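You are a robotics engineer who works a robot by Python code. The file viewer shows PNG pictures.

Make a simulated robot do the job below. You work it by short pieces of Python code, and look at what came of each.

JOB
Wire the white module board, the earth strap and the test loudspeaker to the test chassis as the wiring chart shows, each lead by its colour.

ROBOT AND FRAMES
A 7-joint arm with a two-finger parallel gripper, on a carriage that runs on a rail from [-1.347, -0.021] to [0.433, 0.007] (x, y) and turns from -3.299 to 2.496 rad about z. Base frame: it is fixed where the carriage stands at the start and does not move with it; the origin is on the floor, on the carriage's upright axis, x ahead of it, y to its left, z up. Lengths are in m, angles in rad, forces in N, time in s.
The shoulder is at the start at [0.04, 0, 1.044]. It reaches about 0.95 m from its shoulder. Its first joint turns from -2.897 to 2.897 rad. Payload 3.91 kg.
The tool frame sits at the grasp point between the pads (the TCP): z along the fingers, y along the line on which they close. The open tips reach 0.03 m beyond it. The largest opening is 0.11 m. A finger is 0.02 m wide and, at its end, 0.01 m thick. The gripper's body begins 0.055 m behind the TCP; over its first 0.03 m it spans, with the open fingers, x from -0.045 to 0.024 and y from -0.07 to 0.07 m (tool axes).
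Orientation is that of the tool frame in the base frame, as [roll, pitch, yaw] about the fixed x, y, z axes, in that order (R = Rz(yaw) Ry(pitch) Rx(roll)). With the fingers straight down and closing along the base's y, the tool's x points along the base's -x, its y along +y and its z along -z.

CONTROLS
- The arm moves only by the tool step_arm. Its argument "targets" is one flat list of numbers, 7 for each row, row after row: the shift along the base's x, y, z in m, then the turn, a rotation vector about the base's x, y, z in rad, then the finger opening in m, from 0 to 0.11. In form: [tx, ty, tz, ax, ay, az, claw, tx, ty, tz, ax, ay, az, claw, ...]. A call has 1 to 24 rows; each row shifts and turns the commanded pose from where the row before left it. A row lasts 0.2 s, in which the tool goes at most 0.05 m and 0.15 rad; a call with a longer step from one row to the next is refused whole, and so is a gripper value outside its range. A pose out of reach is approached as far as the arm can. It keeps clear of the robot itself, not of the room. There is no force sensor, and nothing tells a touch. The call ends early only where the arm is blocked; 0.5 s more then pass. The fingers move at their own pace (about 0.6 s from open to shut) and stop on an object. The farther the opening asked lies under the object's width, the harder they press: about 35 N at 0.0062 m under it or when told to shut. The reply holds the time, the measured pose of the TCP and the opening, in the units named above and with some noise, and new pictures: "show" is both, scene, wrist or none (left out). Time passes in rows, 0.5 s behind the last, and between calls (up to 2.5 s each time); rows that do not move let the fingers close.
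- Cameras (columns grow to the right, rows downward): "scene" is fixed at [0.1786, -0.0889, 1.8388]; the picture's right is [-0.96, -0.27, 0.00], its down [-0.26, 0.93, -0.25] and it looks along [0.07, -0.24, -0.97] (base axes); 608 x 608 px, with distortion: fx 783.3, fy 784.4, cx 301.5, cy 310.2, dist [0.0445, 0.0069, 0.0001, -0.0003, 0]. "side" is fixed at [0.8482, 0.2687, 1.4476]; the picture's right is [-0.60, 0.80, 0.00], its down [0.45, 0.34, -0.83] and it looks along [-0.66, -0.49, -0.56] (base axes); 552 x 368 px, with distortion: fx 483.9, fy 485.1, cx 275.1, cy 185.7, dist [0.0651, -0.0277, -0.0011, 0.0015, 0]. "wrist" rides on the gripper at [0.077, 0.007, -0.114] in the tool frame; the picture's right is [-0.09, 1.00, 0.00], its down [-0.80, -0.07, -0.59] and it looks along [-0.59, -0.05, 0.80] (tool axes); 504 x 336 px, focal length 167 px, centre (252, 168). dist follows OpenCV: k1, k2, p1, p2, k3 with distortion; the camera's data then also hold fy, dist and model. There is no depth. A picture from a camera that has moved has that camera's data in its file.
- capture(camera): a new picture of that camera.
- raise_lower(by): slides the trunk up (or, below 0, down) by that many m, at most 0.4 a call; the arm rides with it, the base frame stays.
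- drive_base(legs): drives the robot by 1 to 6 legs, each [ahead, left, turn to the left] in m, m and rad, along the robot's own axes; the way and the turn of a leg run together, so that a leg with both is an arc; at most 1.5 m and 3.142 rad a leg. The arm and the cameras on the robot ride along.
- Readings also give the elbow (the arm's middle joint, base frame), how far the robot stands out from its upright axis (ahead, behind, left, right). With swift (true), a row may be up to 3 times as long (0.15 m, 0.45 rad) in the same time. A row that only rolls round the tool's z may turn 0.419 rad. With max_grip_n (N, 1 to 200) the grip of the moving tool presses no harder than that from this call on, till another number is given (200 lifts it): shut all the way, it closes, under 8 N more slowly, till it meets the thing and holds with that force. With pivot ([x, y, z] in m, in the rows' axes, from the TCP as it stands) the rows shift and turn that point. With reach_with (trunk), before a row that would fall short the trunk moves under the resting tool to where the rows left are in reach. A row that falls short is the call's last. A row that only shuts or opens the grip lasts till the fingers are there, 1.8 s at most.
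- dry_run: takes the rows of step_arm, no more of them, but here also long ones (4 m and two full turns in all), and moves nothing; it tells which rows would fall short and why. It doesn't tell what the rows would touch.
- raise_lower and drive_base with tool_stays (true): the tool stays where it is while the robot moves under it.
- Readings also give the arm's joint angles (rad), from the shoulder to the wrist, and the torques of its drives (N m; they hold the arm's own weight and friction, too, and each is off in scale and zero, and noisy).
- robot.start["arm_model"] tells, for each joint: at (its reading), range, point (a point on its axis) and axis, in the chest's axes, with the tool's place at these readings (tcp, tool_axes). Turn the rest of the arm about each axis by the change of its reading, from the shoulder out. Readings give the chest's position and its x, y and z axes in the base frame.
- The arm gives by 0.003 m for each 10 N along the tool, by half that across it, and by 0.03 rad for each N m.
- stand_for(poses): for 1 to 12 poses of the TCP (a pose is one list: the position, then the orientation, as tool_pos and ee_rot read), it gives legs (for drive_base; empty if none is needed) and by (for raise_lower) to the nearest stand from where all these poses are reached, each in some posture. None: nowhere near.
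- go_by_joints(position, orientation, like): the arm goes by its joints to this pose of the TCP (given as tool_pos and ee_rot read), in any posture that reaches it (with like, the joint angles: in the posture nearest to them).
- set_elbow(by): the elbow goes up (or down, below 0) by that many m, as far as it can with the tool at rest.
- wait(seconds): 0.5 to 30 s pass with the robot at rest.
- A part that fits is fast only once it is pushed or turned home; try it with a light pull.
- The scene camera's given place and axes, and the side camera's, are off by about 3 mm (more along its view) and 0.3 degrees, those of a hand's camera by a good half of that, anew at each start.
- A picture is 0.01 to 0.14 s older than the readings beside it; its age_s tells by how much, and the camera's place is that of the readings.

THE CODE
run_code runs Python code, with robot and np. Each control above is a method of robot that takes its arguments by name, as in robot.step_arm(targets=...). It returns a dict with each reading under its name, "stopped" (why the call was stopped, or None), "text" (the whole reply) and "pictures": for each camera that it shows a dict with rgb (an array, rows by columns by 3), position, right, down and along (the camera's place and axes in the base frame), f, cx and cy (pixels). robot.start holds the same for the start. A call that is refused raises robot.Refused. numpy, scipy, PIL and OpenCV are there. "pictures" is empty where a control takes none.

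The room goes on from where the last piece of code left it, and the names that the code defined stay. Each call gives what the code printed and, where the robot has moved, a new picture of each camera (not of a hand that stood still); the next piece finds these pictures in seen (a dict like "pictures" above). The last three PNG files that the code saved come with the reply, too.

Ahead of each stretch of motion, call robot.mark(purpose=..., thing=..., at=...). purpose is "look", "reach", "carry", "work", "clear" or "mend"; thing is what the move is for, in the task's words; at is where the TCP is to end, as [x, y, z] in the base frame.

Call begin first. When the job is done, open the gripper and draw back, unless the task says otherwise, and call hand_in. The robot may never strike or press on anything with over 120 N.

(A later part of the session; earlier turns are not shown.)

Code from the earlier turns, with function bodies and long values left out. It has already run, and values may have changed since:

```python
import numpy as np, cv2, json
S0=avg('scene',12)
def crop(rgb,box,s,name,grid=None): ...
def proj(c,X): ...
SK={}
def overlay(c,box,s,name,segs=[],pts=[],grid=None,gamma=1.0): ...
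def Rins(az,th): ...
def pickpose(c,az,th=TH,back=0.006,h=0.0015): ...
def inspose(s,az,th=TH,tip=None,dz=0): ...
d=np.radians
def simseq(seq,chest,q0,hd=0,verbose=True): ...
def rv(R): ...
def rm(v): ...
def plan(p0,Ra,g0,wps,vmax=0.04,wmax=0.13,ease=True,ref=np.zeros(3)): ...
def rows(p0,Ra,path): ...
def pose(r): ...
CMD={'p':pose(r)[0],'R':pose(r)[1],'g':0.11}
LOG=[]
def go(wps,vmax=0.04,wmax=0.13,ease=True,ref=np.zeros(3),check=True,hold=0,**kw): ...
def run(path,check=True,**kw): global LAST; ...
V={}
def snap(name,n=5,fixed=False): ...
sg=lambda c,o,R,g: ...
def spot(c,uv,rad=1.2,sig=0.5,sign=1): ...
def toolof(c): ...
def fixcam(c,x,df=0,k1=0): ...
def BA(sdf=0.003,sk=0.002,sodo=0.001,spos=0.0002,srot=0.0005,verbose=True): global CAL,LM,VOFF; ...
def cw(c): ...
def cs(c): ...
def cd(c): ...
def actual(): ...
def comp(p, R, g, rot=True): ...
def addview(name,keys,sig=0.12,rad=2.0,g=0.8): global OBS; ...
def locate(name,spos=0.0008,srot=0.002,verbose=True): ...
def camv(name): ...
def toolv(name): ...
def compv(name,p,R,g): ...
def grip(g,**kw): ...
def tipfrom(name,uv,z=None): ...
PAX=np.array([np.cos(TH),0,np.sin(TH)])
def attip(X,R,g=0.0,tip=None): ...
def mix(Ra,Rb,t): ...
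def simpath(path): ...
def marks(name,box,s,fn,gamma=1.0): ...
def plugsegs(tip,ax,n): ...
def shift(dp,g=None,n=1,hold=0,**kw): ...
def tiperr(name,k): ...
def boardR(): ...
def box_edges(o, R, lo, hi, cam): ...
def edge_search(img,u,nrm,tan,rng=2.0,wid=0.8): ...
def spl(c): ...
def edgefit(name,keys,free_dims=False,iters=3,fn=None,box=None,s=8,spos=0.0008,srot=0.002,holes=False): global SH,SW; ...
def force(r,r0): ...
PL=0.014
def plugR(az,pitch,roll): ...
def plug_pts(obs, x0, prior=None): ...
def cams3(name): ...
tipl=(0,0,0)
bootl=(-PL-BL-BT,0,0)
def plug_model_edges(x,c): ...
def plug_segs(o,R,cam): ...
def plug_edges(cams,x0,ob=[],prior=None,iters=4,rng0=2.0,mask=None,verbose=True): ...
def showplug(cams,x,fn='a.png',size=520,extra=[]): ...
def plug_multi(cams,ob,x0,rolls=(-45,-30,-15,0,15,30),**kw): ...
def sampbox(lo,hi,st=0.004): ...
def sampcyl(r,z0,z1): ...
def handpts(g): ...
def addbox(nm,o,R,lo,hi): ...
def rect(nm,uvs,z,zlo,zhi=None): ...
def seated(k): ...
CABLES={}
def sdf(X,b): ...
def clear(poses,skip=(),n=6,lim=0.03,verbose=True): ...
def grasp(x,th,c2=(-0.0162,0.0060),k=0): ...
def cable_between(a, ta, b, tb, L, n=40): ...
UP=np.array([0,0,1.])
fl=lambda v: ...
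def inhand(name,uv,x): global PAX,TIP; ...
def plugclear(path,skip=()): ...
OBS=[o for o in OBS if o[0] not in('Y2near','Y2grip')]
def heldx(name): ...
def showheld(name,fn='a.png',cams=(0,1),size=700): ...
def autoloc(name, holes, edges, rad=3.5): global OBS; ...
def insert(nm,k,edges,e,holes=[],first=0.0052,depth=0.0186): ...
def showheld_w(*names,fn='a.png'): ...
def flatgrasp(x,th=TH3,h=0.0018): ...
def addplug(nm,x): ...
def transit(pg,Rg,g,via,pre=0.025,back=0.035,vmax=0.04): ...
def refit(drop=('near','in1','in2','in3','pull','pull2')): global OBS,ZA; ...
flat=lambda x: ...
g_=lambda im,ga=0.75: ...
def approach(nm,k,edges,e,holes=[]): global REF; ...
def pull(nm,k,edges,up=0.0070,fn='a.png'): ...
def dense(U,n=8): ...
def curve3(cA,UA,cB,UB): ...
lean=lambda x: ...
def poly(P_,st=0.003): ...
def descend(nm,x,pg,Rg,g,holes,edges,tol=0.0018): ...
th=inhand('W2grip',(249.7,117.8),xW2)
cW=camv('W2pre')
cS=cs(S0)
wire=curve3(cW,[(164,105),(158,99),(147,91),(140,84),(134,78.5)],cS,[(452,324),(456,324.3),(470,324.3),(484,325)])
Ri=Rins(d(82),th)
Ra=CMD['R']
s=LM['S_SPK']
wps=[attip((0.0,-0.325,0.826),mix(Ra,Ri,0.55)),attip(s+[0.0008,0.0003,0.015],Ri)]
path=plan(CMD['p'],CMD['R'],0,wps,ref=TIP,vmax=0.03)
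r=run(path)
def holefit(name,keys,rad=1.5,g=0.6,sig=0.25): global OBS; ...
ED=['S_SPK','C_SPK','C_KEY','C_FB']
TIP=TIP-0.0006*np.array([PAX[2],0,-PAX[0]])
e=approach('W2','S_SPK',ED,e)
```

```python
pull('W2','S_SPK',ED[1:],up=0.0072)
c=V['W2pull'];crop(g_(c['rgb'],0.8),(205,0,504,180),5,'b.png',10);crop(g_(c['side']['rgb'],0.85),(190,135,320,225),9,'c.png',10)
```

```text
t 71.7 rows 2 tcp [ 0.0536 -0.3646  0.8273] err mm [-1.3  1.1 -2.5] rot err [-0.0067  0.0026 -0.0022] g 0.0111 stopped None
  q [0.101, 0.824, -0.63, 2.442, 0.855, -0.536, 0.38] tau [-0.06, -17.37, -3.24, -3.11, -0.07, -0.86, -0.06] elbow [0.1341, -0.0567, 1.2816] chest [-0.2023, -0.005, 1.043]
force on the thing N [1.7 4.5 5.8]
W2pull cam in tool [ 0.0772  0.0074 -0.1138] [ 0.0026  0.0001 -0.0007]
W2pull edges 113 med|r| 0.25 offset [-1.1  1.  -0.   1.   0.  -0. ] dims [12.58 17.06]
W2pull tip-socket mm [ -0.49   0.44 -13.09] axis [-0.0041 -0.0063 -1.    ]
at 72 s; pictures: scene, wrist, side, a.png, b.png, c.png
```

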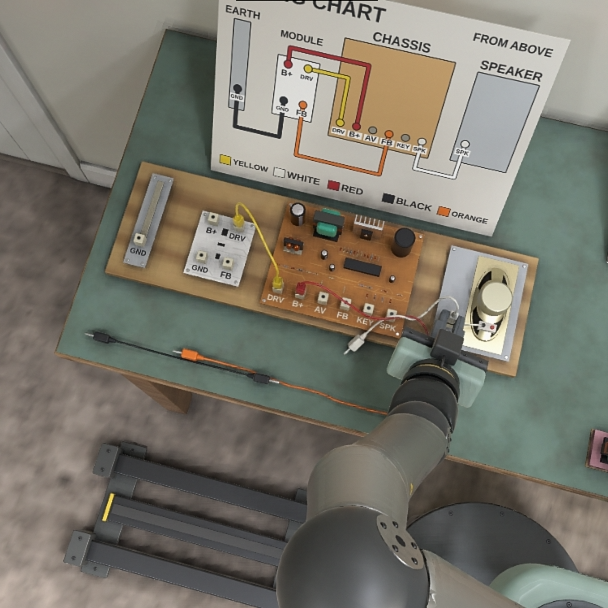

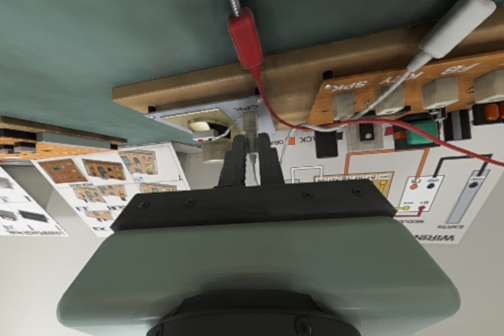

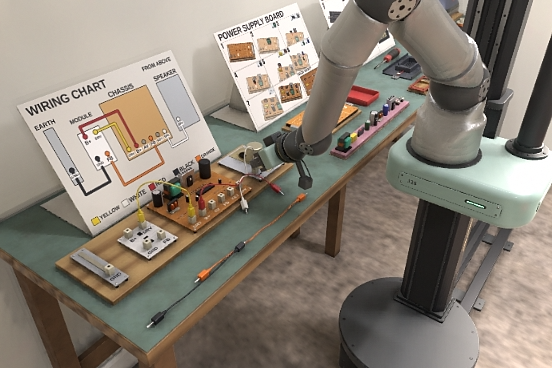

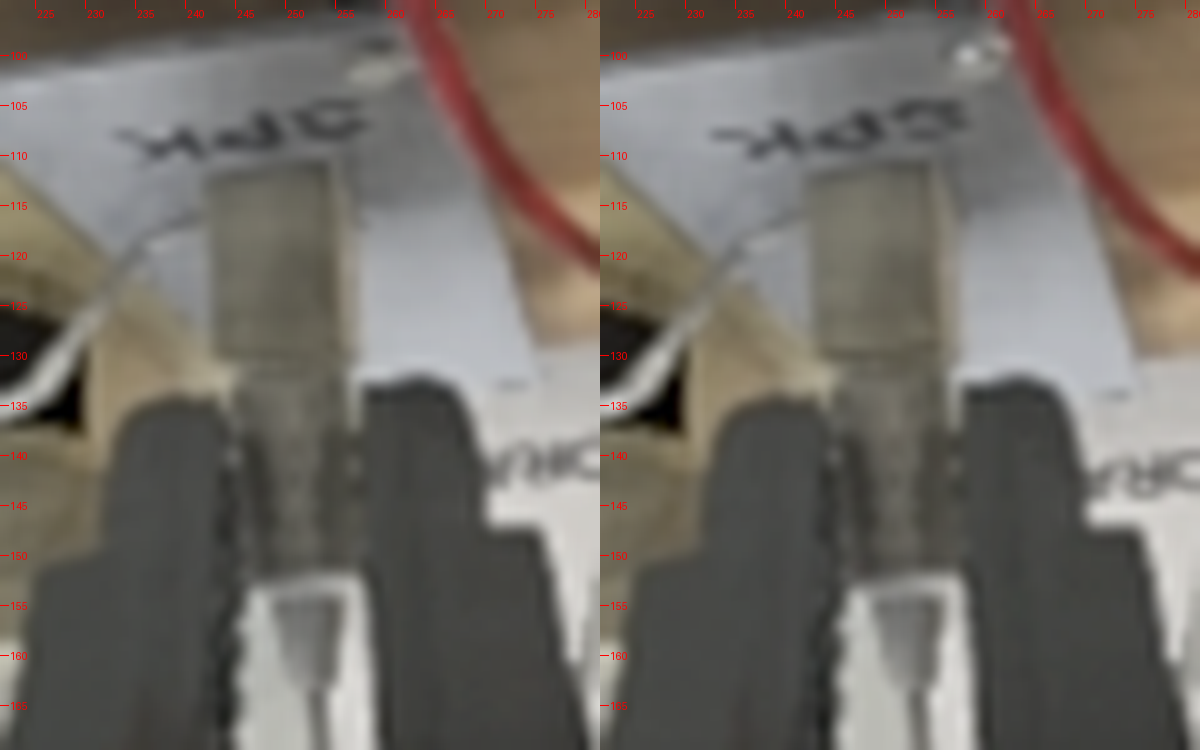

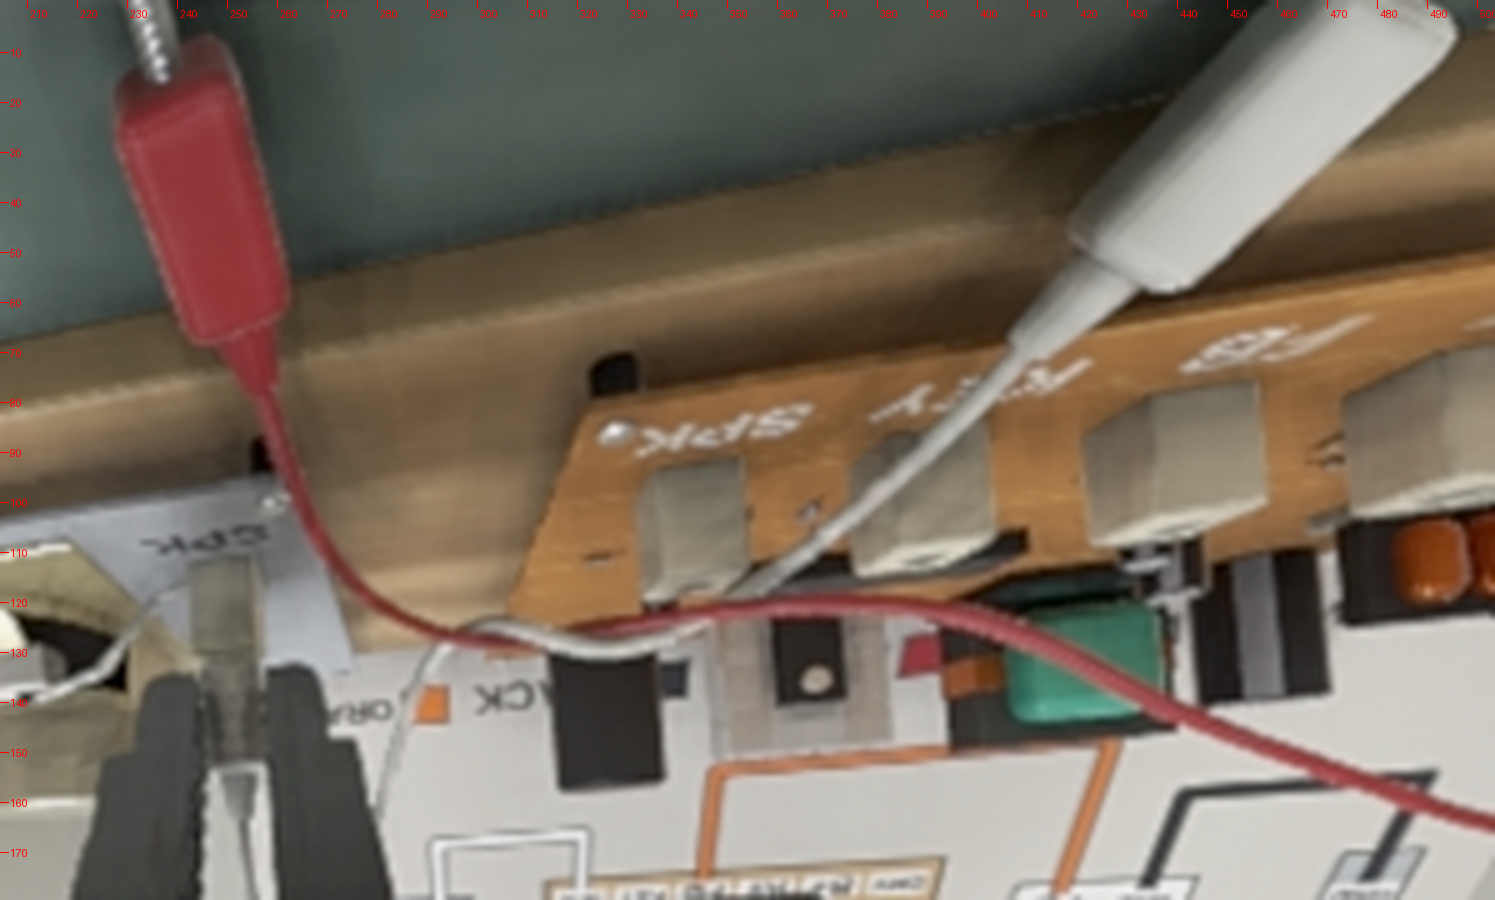

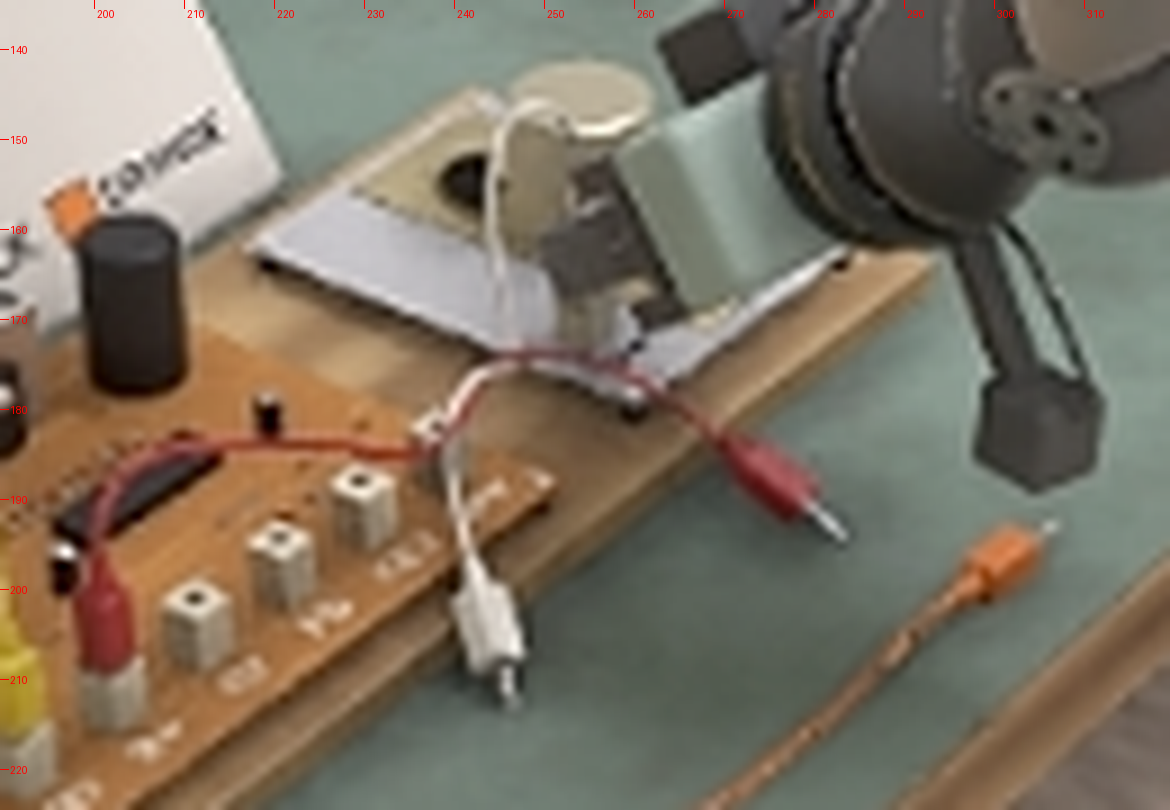

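```python
print('red length',len(CABLES['red'])*0.003)
C3=cams3('W2pull');Ca=[C3[0],C3[2]]
ob=[(Ca[0],(-PL,0,0),(236.5,14.5),1.5),(Ca[0],bootl,(257,78),1),(Ca[1],tipl,(283.5,194.5),.6),(Ca[1],bootl,(268,182),.8)]
xR2=plug_multi(Ca,ob,[0.06,-0.285,0.761,d(90),d(30),0],rolls=(-30,-15,0,15,30),prior=lean,rng0=3);showplug(Ca,xR2,size=600)
ob=[(C3[0],bootl,(409,69),1.5),(C3[2],tipl,(246.5,213.3),.6),(C3[2],bootl,(241.7,196),.8),(C3[1],tipl,(344.5,354),.7),(C3[1],bootl,(365,335.5),.8)]
xW1=plug_multi(C3,ob,[0.17,-0.305,0.761,d(55),d(30),0],rolls=(-30,0,30),prior=lean,rng0=3);showplug(C3,xW1,'b.png')
```

```text
red length 0.249
pts fit [ 0.0607 -0.2918  0.7583] [98.2 28.2  0. ] res [-0.   0.3  0.   0.  -0.4  0.1  1.   1.   0.3 -0.1  0. ]
edge fit tip [ 0.0623 -0.2898  0.7604] az,pitch,roll [96.2 26.2  8.3] n 55 score 30.5 sd [0.2 0.4 0.5] [0.6 0.9 0.9]
edge fit tip [ 0.0623 -0.2898  0.7604] az,pitch,roll [96.2 26.2  8.3] n 55 score 31.1 sd [0.2 0.4 0.5] [0.6 0.9 0.9]
edge fit tip [ 0.0623 -0.2898  0.7604] az,pitch,roll [96.2 26.2  8.3] n 55 score 31.5 sd [0.2 0.4 0.5] [0.6 0.9 0.9]
edge fit tip [ 0.0622 -0.2894  0.7607] az,pitch,roll [96.3 26.6 13.2] n 52 score 30.6 sd [0.2 0.4 0.4] [0.6 0.9 1.6]
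edge fit tip [ 0.0619 -0.2898  0.7604] az,pitch,roll [96.1 26.7 19.2] n 57 score 29.0 sd [0.3 0.4 0.5] [0.7 1.  0.9]
pts fit [ 0.1764 -0.3129  0.7581] [53.2 35.9 -0. ] res [ 0.3  1.   0.3  2.2  1.1  0.2 -0.7  0.7  1.6 -1.5 -0.1  0.2 -0. ]
edge fit tip [ 0.1769 -0.3129  0.7603] az,pitch,roll [ 56.3  31.3 -37.4] n 72 score 28.8 sd [0.4 0.4 0.4] [1.2 0.9 1.2]
edge fit tip [ 0.1772 -0.3124  0.7605] az,pitch,roll [55.9 31.3 11.2] n 60 score 27.0 sd [0.4 0.3 0.3] [1.2 0.8 1.3]
edge fit tip [ 0.1768 -0.3128  0.7607] az,pitch,roll [56.1 31.6 11.9] n 56 score 23.6 sd [0.4 0.4 0.3] [1.1 0.8 1.2]
at 72 s; pictures: a.png, b.png
```

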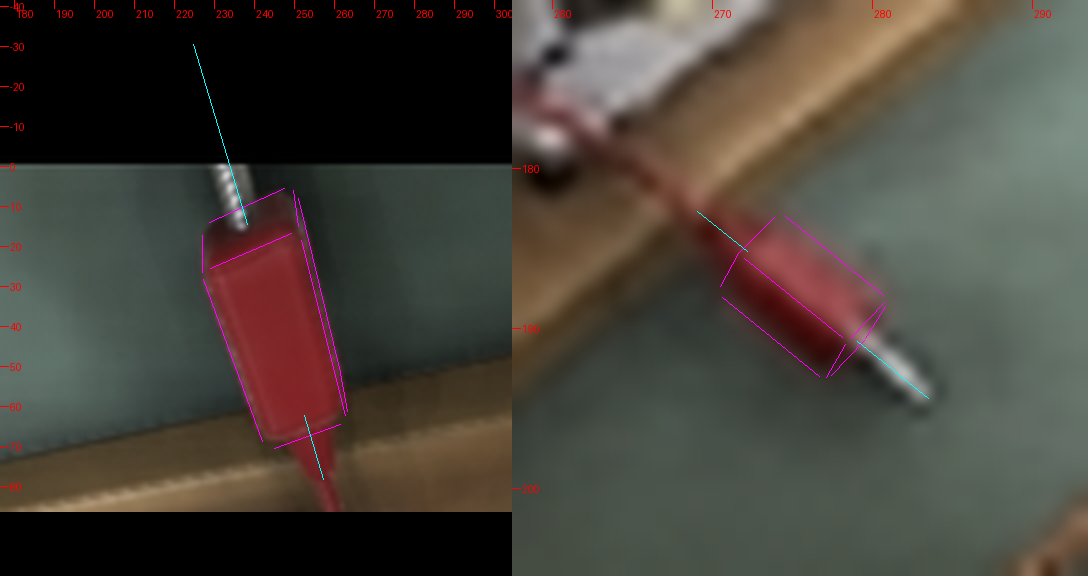

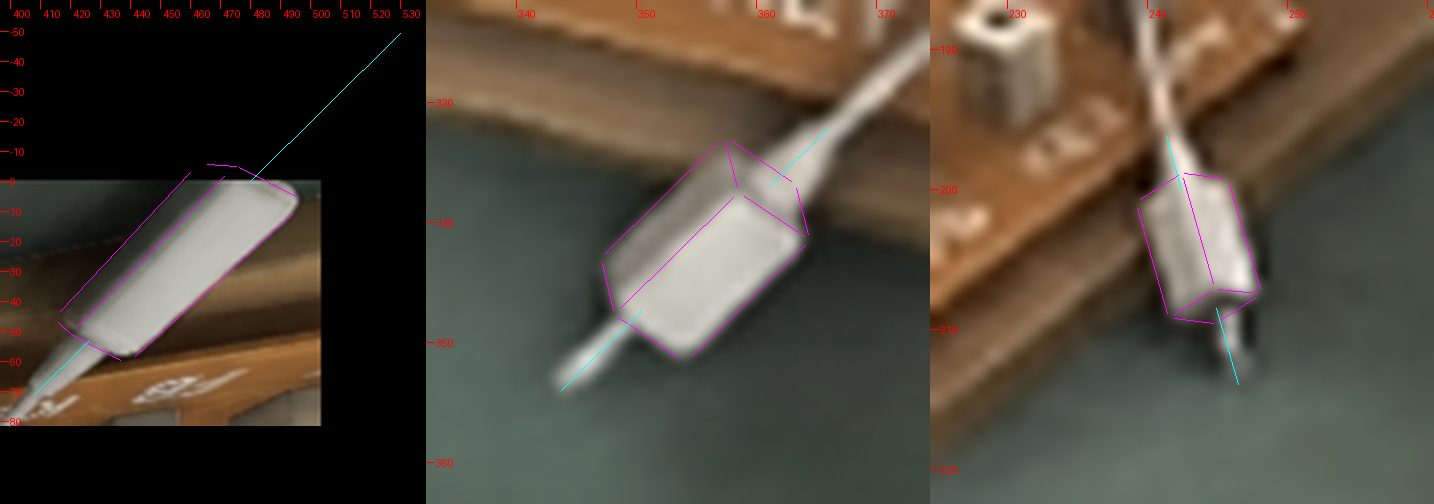

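```python
wS=[(453,303),(448,298.5),(441,299),(433,307),(424,314.5),(411,318),(398,319),(385,325),(375,330),(365,335.5)]
wD=[(251.5,148),(248,146),(245,149),(244.2,157),(245,167),(245.5,173),(242,177),(239.5,184),(240,190),(241.7,196)]
crop(g_(C3[1]['rgb'],0.85),(290,275,470,365),7,'a.png',10)
wc=curve3(C3[1],wS,C3[2],wD);print(wc.round(3))
CABLES['white']=poly([LM['S_SPK']+0.032*UP,(0.052,-0.39,0.85),(0.062,-0.388,0.858),(0.076,-0.378,0.838),(0.09,-0.366,0.81),(0.115,-0.362,0.808),(0.14,-0.355,0.795),xW1[:3]-0.046*plugR(*xW1[3:])[:,0],xW1[:3]])
CABLES['red']=poly([LM['C_B+']+0.032*UP,(0.245,-0.374,0.848),(0.21,-0.365,0.835),(0.17,-0.358,0.815),(0.12,-0.362,0.805),(0.085,-0.358,0.805),xR2[:3]-0.046*plugR(*xR2[3:])[:,0]])
overlay(C3[2],(190,135,320,225),8,'b.png',pts=list(CABLES['white'][::3])+list(CABLES['red'][::3]))
TH5=d(41);pg,Rg=grasp(xR2,TH5,(-0.0166,0.007));print(Rg[:,2]);clear([(pg,Rg,0.022)])
p0=CMD['p']
path,pb=transit(pg,Rg,0.022,[((0.061,-0.312,0.85),0.5)],pre=0.028,back=0.028)
```

```text
[[ 0.036 -0.452  0.676]
 [ 0.052 -0.436  0.741]
 [ 0.072 -0.404  0.833]
 [ 0.068 -0.426  0.714]
 [ 0.093 -0.364  0.881]
 [ 0.096 -0.397  0.729]
 [ 0.119 -0.367  0.816]
 [ 0.135 -0.347  0.843]
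 [ 0.144 -0.354  0.775]
 [ 0.159 -0.307  0.93 ]]
[-0.13640674  0.2448932  -0.95990652]
  clear mm: box/white 2.6@0, f+/table 7.1@0, f-/table 11.2@0, f+/red 11.9@0, f-/red 11.9@0, box/plug@S_SPK 15.7@0
11 rows
  clear mm: f+/white -0.1@0, f-/plug@S_SPK 8.9@0, f+/plug@S_SPK 10.2@0, f-/white 14.0@0, box/white 14.6@10, f+/red 16.9@1
sim end q [ 0.29  0.83 -0.83  2.05  0.75  0.95 -0.07] max step 0.2 min|q6| 0.06 err 0.0
every row is in reach
at 72 s; pictures: scene, wrist, side, a.png, b.png
```

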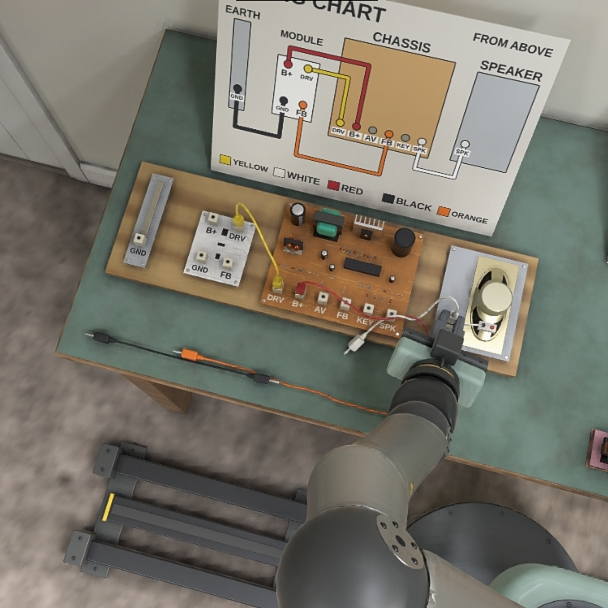

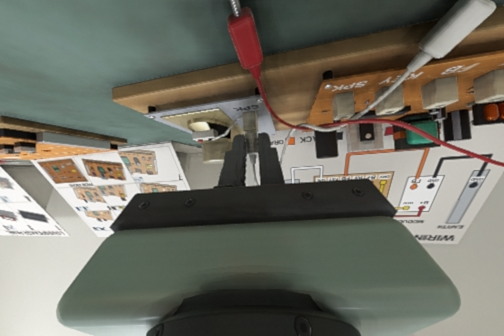

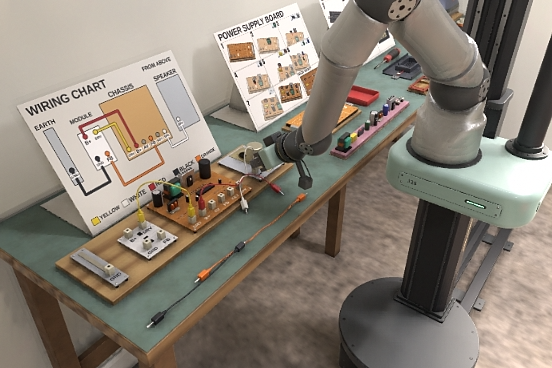

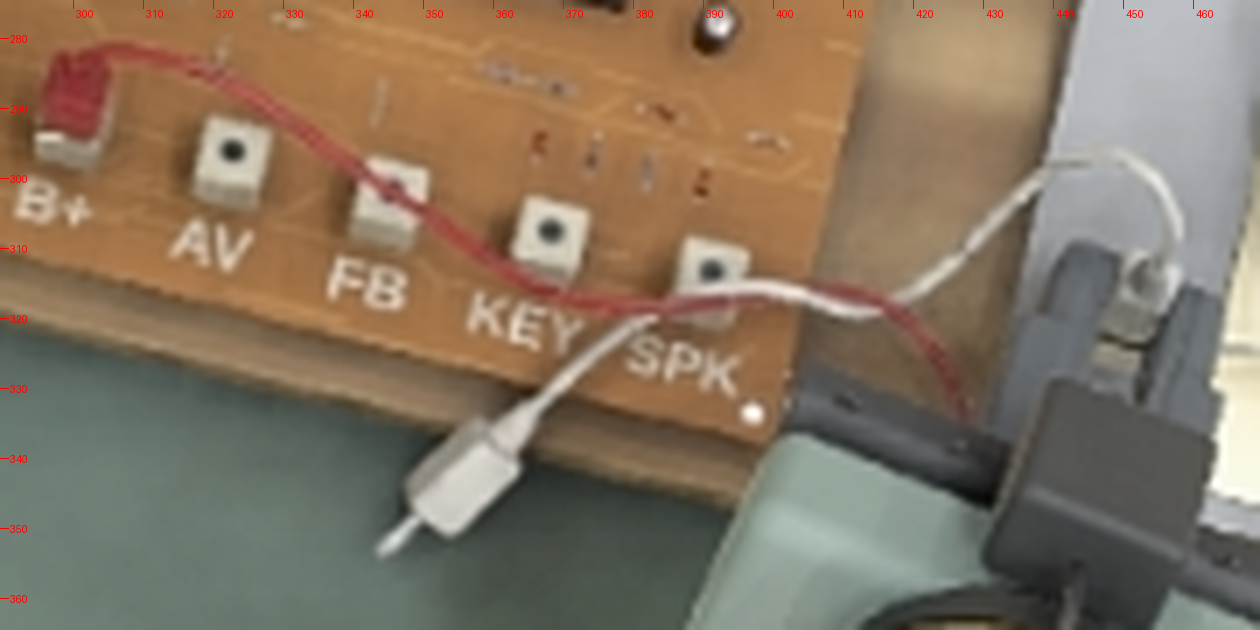

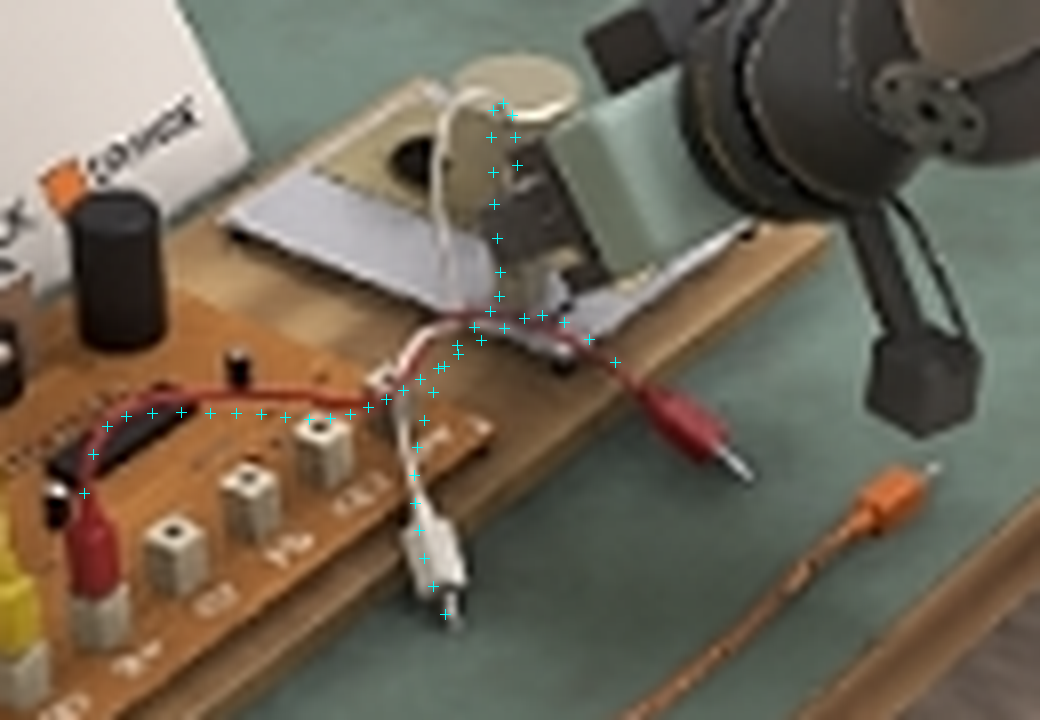

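```python
CABLES['white']=poly([LM['S_SPK']+0.032*UP,(0.05,-0.395,0.85),(0.06,-0.408,0.852),(0.072,-0.404,0.833),(0.093,-0.375,0.812),(0.119,-0.367,0.814),(0.14,-0.355,0.797),xW1[:3]-0.046*plugR(*xW1[3:])[:,0],xW1[:3]])
robot.mark(purpose='clear',thing='white plug in speaker SPK',at=fl(pb))
r=grip(0.021)
robot.mark(purpose='reach',thing='red lead, plug for module B+',at=fl(pg))
r=run(path);c=snap('R2pre',fixed=True)
overlay(cw(c),(120,50,420,195),5,'a.png',pts=[LM[k] for k in SK],grid=10)
showplug(cams3('R2pre'),xR2,'b.png')
```

```text
t 72.3 rows 1 tcp [ 0.0552 -0.3646  0.8303] err mm [0.3 1.1 0.5] rot err [-0.0026  0.0032 -0.0018] g 0.0208 stopped None
  q [0.098, 0.822, -0.634, 2.44, 0.86, -0.531, 0.374] tau [1.26, -16.54, -3.27, -2.01, 0.14, -0.75, 0.0] elbow [0.1321, -0.0546, 1.2801] chest [-0.2022, -0.0048, 1.0434]
t 75.0 rows 11 tcp [ 0.0701 -0.3194  0.8275] err mm [-0.2  1.9 -0.4] rot err [ 0.0007  0.0014 -0.0004] g 0.0239 stopped None
  q [0.312, 0.817, -0.801, 2.046, 0.724, 0.937, -0.047] tau [1.36, -17.8, -3.78, -4.72, -0.18, 0.53, -0.08] elbow [0.109, -0.1197, 1.2833] chest [-0.2024, -0.0047, 1.0434]
R2pre cam in tool [ 0.0758  0.0062 -0.1146] [ 0.0017 -0.0011 -0.0018]
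at 75 s; pictures: scene, wrist, side, a.png, b.png
```

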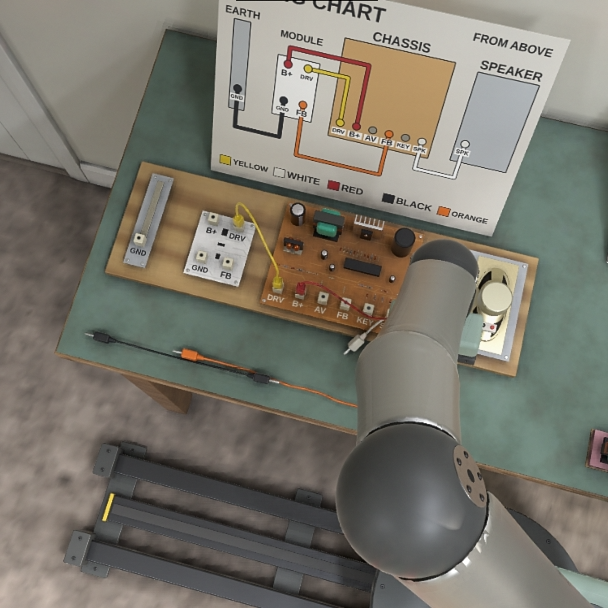

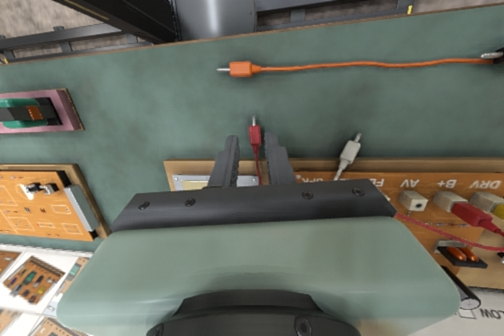

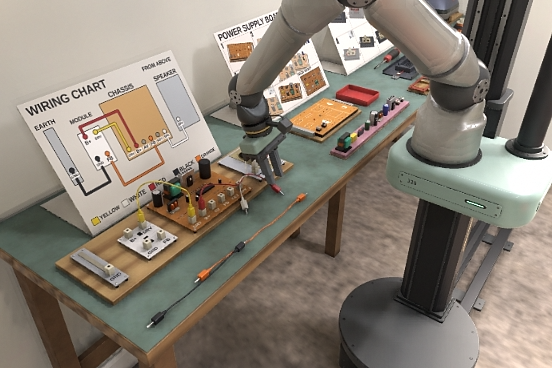

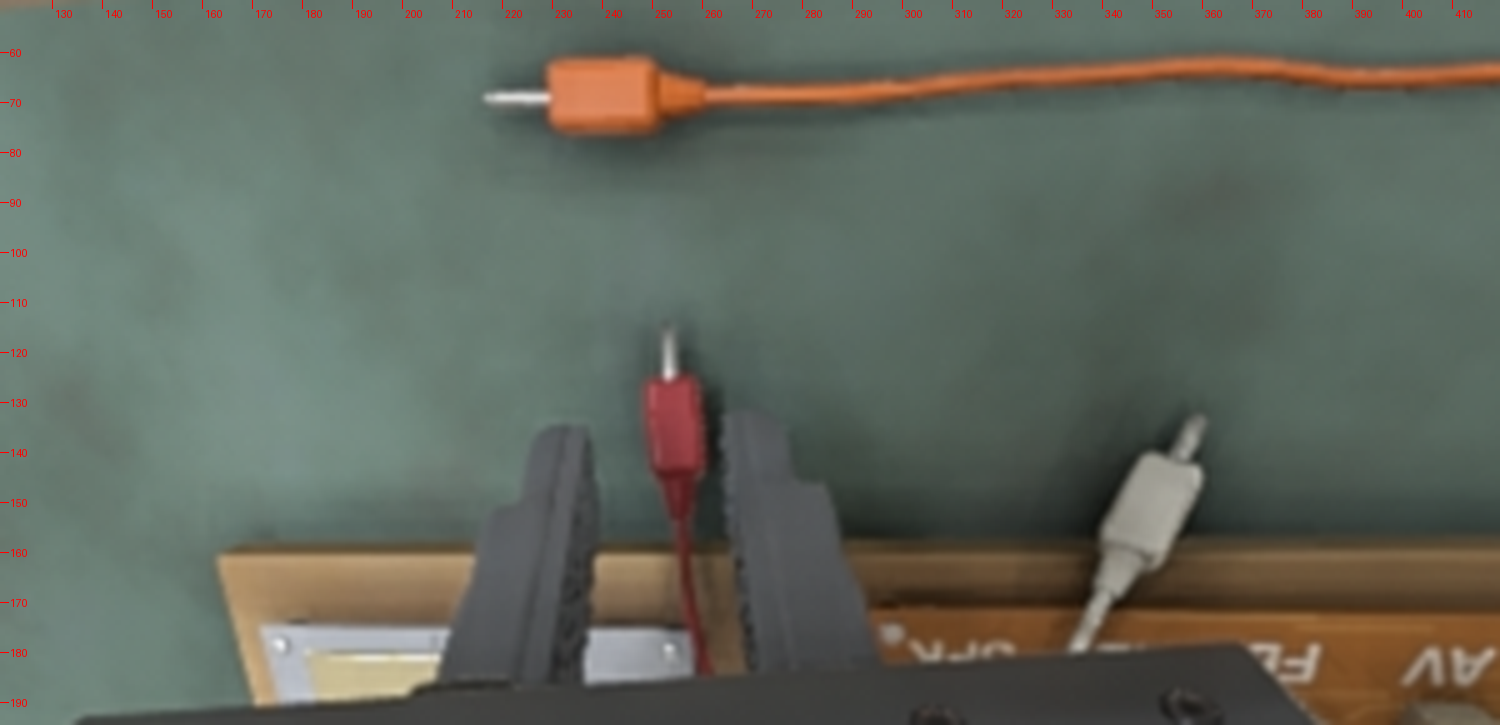

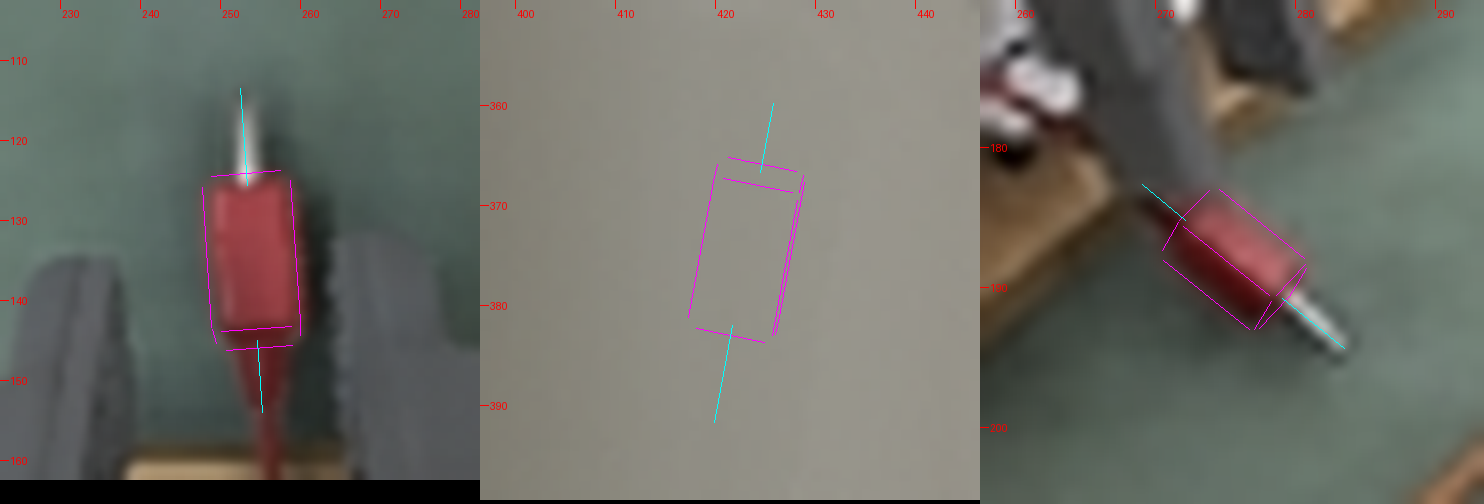

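```python
autoloc('R2pre',['C_AV'],['C_AV','C_B+'])
Ca=[camv('W2pull'),cd(V['R2pre']['side']),camv('R2pre')]
ob=[(Ca[0],(-PL,0,0),(236.5,14.5),1.5),(Ca[0],bootl,(257,78),1),(Ca[1],tipl,(283.5,194.5),.6),(Ca[1],bootl,(268,182),.8),(Ca[2],tipl,(253,114.2),.6),(Ca[2],bootl,(255.8,154),1)]
xR2,_=plug_edges(Ca,xR2,ob,prior=lean);showplug(Ca,xR2,'b.png')
pg,Rg=grasp(xR2,TH5,(-0.0166,0.007))
descend('R2',xR2,pg,Rg,0.022,[],['C_AV','C_B+'],tol=0.0022)
```

```text
R2pre offset [-0.1  0.2  0.1  0.2  0.2 -0.2] rms px 0.01 1
R2pre edges 57 med|r| 0.08 offset [ 0.   0.2 -0.1  0.1 -0.3 -1.8] dims [12.49 17.29]
edge fit tip [ 0.0625 -0.2898  0.7604] az,pitch,roll [96.2 26.4 10.4] n 83 score 31.4 sd [0.2 0.3 0.4] [0.6 0.9 0.8]
  clear mm: f+/table 6.6@0, f-/table 11.7@0, f-/red 11.9@0, f+/red 12.1@0, box/white 16.3@0, box/plug@S_SPK 16.8@0
t 76.0 rows 4 tcp [ 0.071  -0.3159  0.8014] err mm [0.4 1.8 0.6] rot err [ 0.0018 -0.001   0.0027] g 0.0228 stopped None
  q [0.305, 0.885, -0.785, 2.04, 0.77, 0.908, -0.04] tau [0.95, -19.52, -5.05, -3.96, -0.25, 0.42, 0.03] elbow [0.1262, -0.1218, 1.2643] chest [-0.2021, -0.0047, 1.0433]
R2down cam in tool [ 0.0763  0.0075 -0.1136] [ 0.0044 -0.0011 -0.    ]
R2down edges 68 med|r| 0.12 offset [-0.9  0.8 -0.1  0.7  0.3 -0.5] dims [12.47 16.96]
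tool err mm [0.9 1.1 1. ]
t 76.6 rows 1 tcp [ 0.0709 -0.3161  0.8016] err mm [0.3 1.6 0.8] rot err [ 0.0018 -0.001   0.0027] g 0.0107 stopped None
  q [0.304, 0.885, -0.785, 2.04, 0.768, 0.908, -0.04] tau [0.66, -18.28, -4.19, -3.86, -0.1, 0.48, -0.05] elbow [0.1262, -0.1218, 1.2643] chest [-0.2023, -0.0048, 1.0433]
R2grip cam in tool [ 0.0762  0.0074 -0.1135] [ 0.0042 -0.0013 -0.0003]
R2grip edges 66 med|r| 0.09 offset [-0.8  0.5 -0.2  0.7  0.1 -0.5] dims [12.45 17.02]
at 77 s; pictures: scene, wrist, side, b.png, a.png
```

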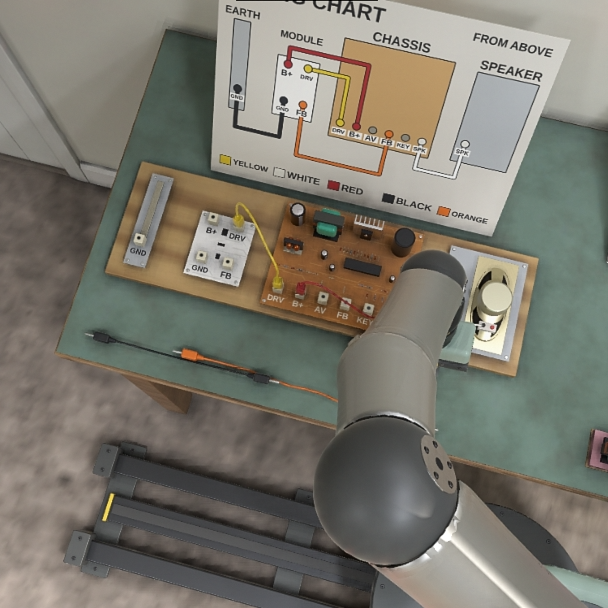

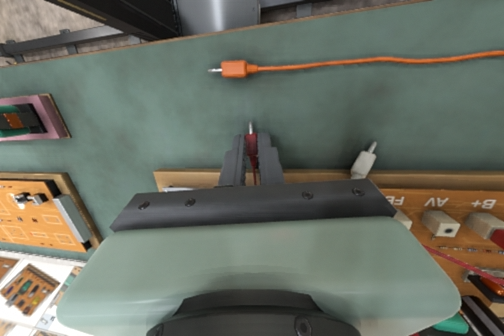

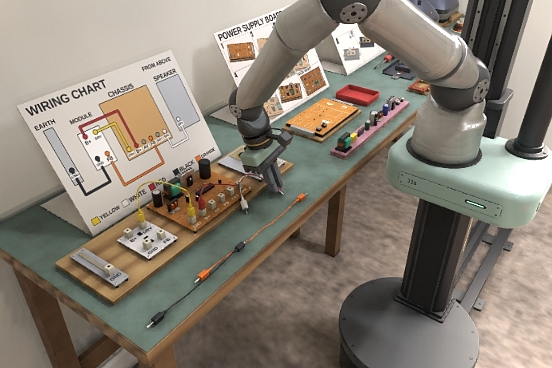

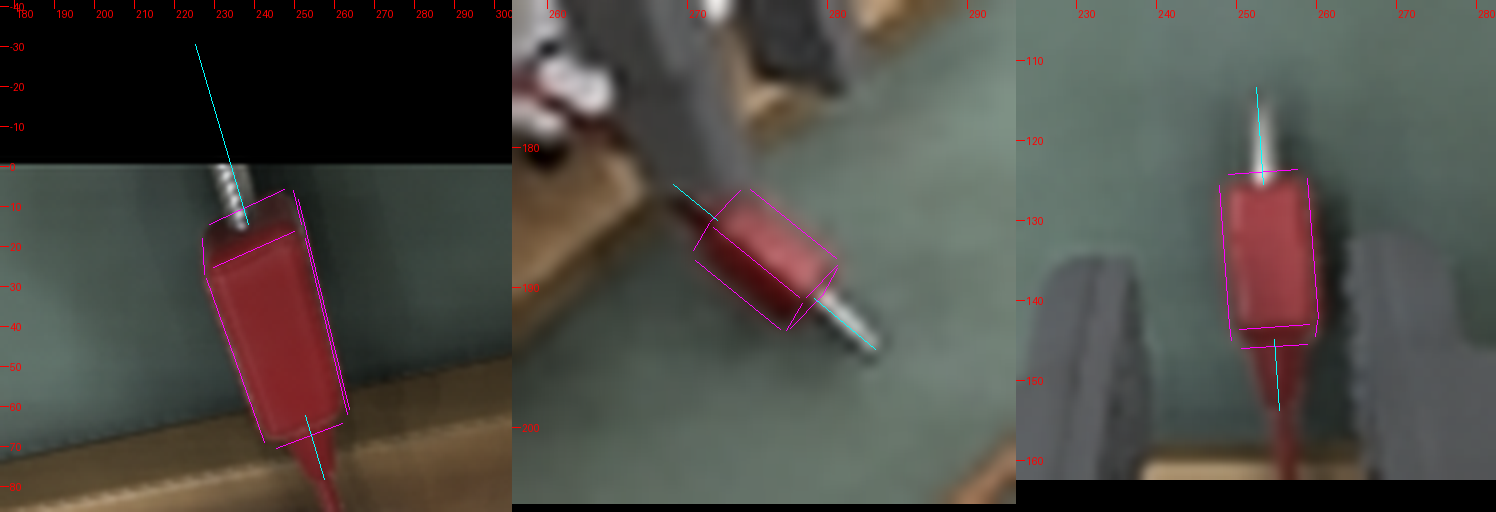

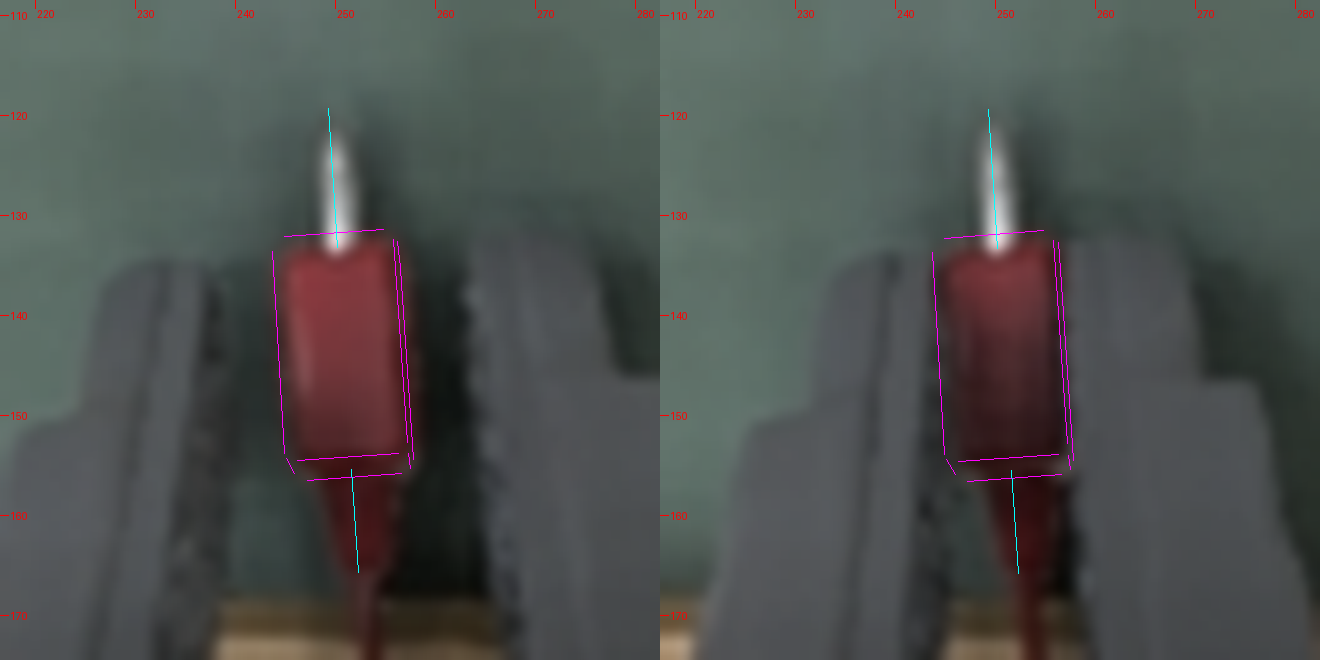

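```python
th=inhand('R2grip',(249.7,120.3),xR2)
Ri=Rins(d(78),th);Ra=CMD['R'];t0=CMD['p']+Ra@TIP
wps=[attip(t0+[0.005,0.012,0.025],mix(Ra,Ri,0.12)),attip((0.14,-0.215,0.812),mix(Ra,Ri,0.4)),attip((0.255,-0.19,0.818),mix(Ra,Ri,0.65))]
path=plan(CMD['p'],CMD['R'],0,wps,ref=TIP,vmax=0.022);print(len(path));simpath(path);clear(path[1:],skip=('white','red'));plugclear(path[1:])
print([round(np.linalg.norm(p+R@(TIP-0.046*PAX)-LM['C_B+']-0.032*UP),3) for p,R,g in path])
robot.mark(purpose='carry',thing='red plug to module B+',at=fl(attip(LM['M_B+']-0.014*UP,Ri)[0]))
r=run(path);c=snap('R2mid',fixed=True);force(r,LOG[-2][1])
crop(g_(c['scene']['rgb'],0.85),(260,260,480,420),5,'a.png',10);crop(g_(c['side']['rgb'],0.85),(180,135,310,250),8,'b.png',10)
```

```text
TIP [ 0.0157 -0.0003  0.0468] theta 41.0 c2 along -0.0153 up 0.0089
13
sim end q [-0.67  1.04 -1.17  2.01  0.69  0.73  0.9 ] max step 0.13 min|q6| 0.61 err 0.0
  clear mm: 
  plug clear [(np.float64(24.5), 'table', 0), (np.float64(33.4), 'table', 1), (np.float64(40.5), 'table', 2), (np.float64(41.9), 'wood', 0)]
[np.float64(0.199), np.float64(0.196), np.float64(0.192), np.float64(0.186), np.float64(0.182), np.float64(0.178), np.float64(0.174), np.float64(0.171), np.float64(0.169), np.float64(0.168), np.float64(0.169), np.float64(0.17), np.float64(0.17)]
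t 79.7 rows 13 tcp [ 0.2604 -0.1817  0.8667] err mm [-0.2  1.6  0.1] rot err [0.0031 0.0033 0.0039] g 0.0107 stopped None
  q [-0.672, 1.047, -1.175, 2.012, 0.702, 0.73, 0.892] tau [1.45, -18.38, -7.18, -3.73, -0.21, -0.12, -0.06] elbow [0.1222, 0.1809, 1.2215] chest [-0.2009, -0.004, 1.0444]
R2mid cam in tool [ 0.0766  0.0063 -0.1131] [ 0.0013 -0.0011 -0.    ]
force on the thing N [ 0.4 -2.3  3.6]
at 80 s; pictures: scene, wrist, side, a.png, b.png
```

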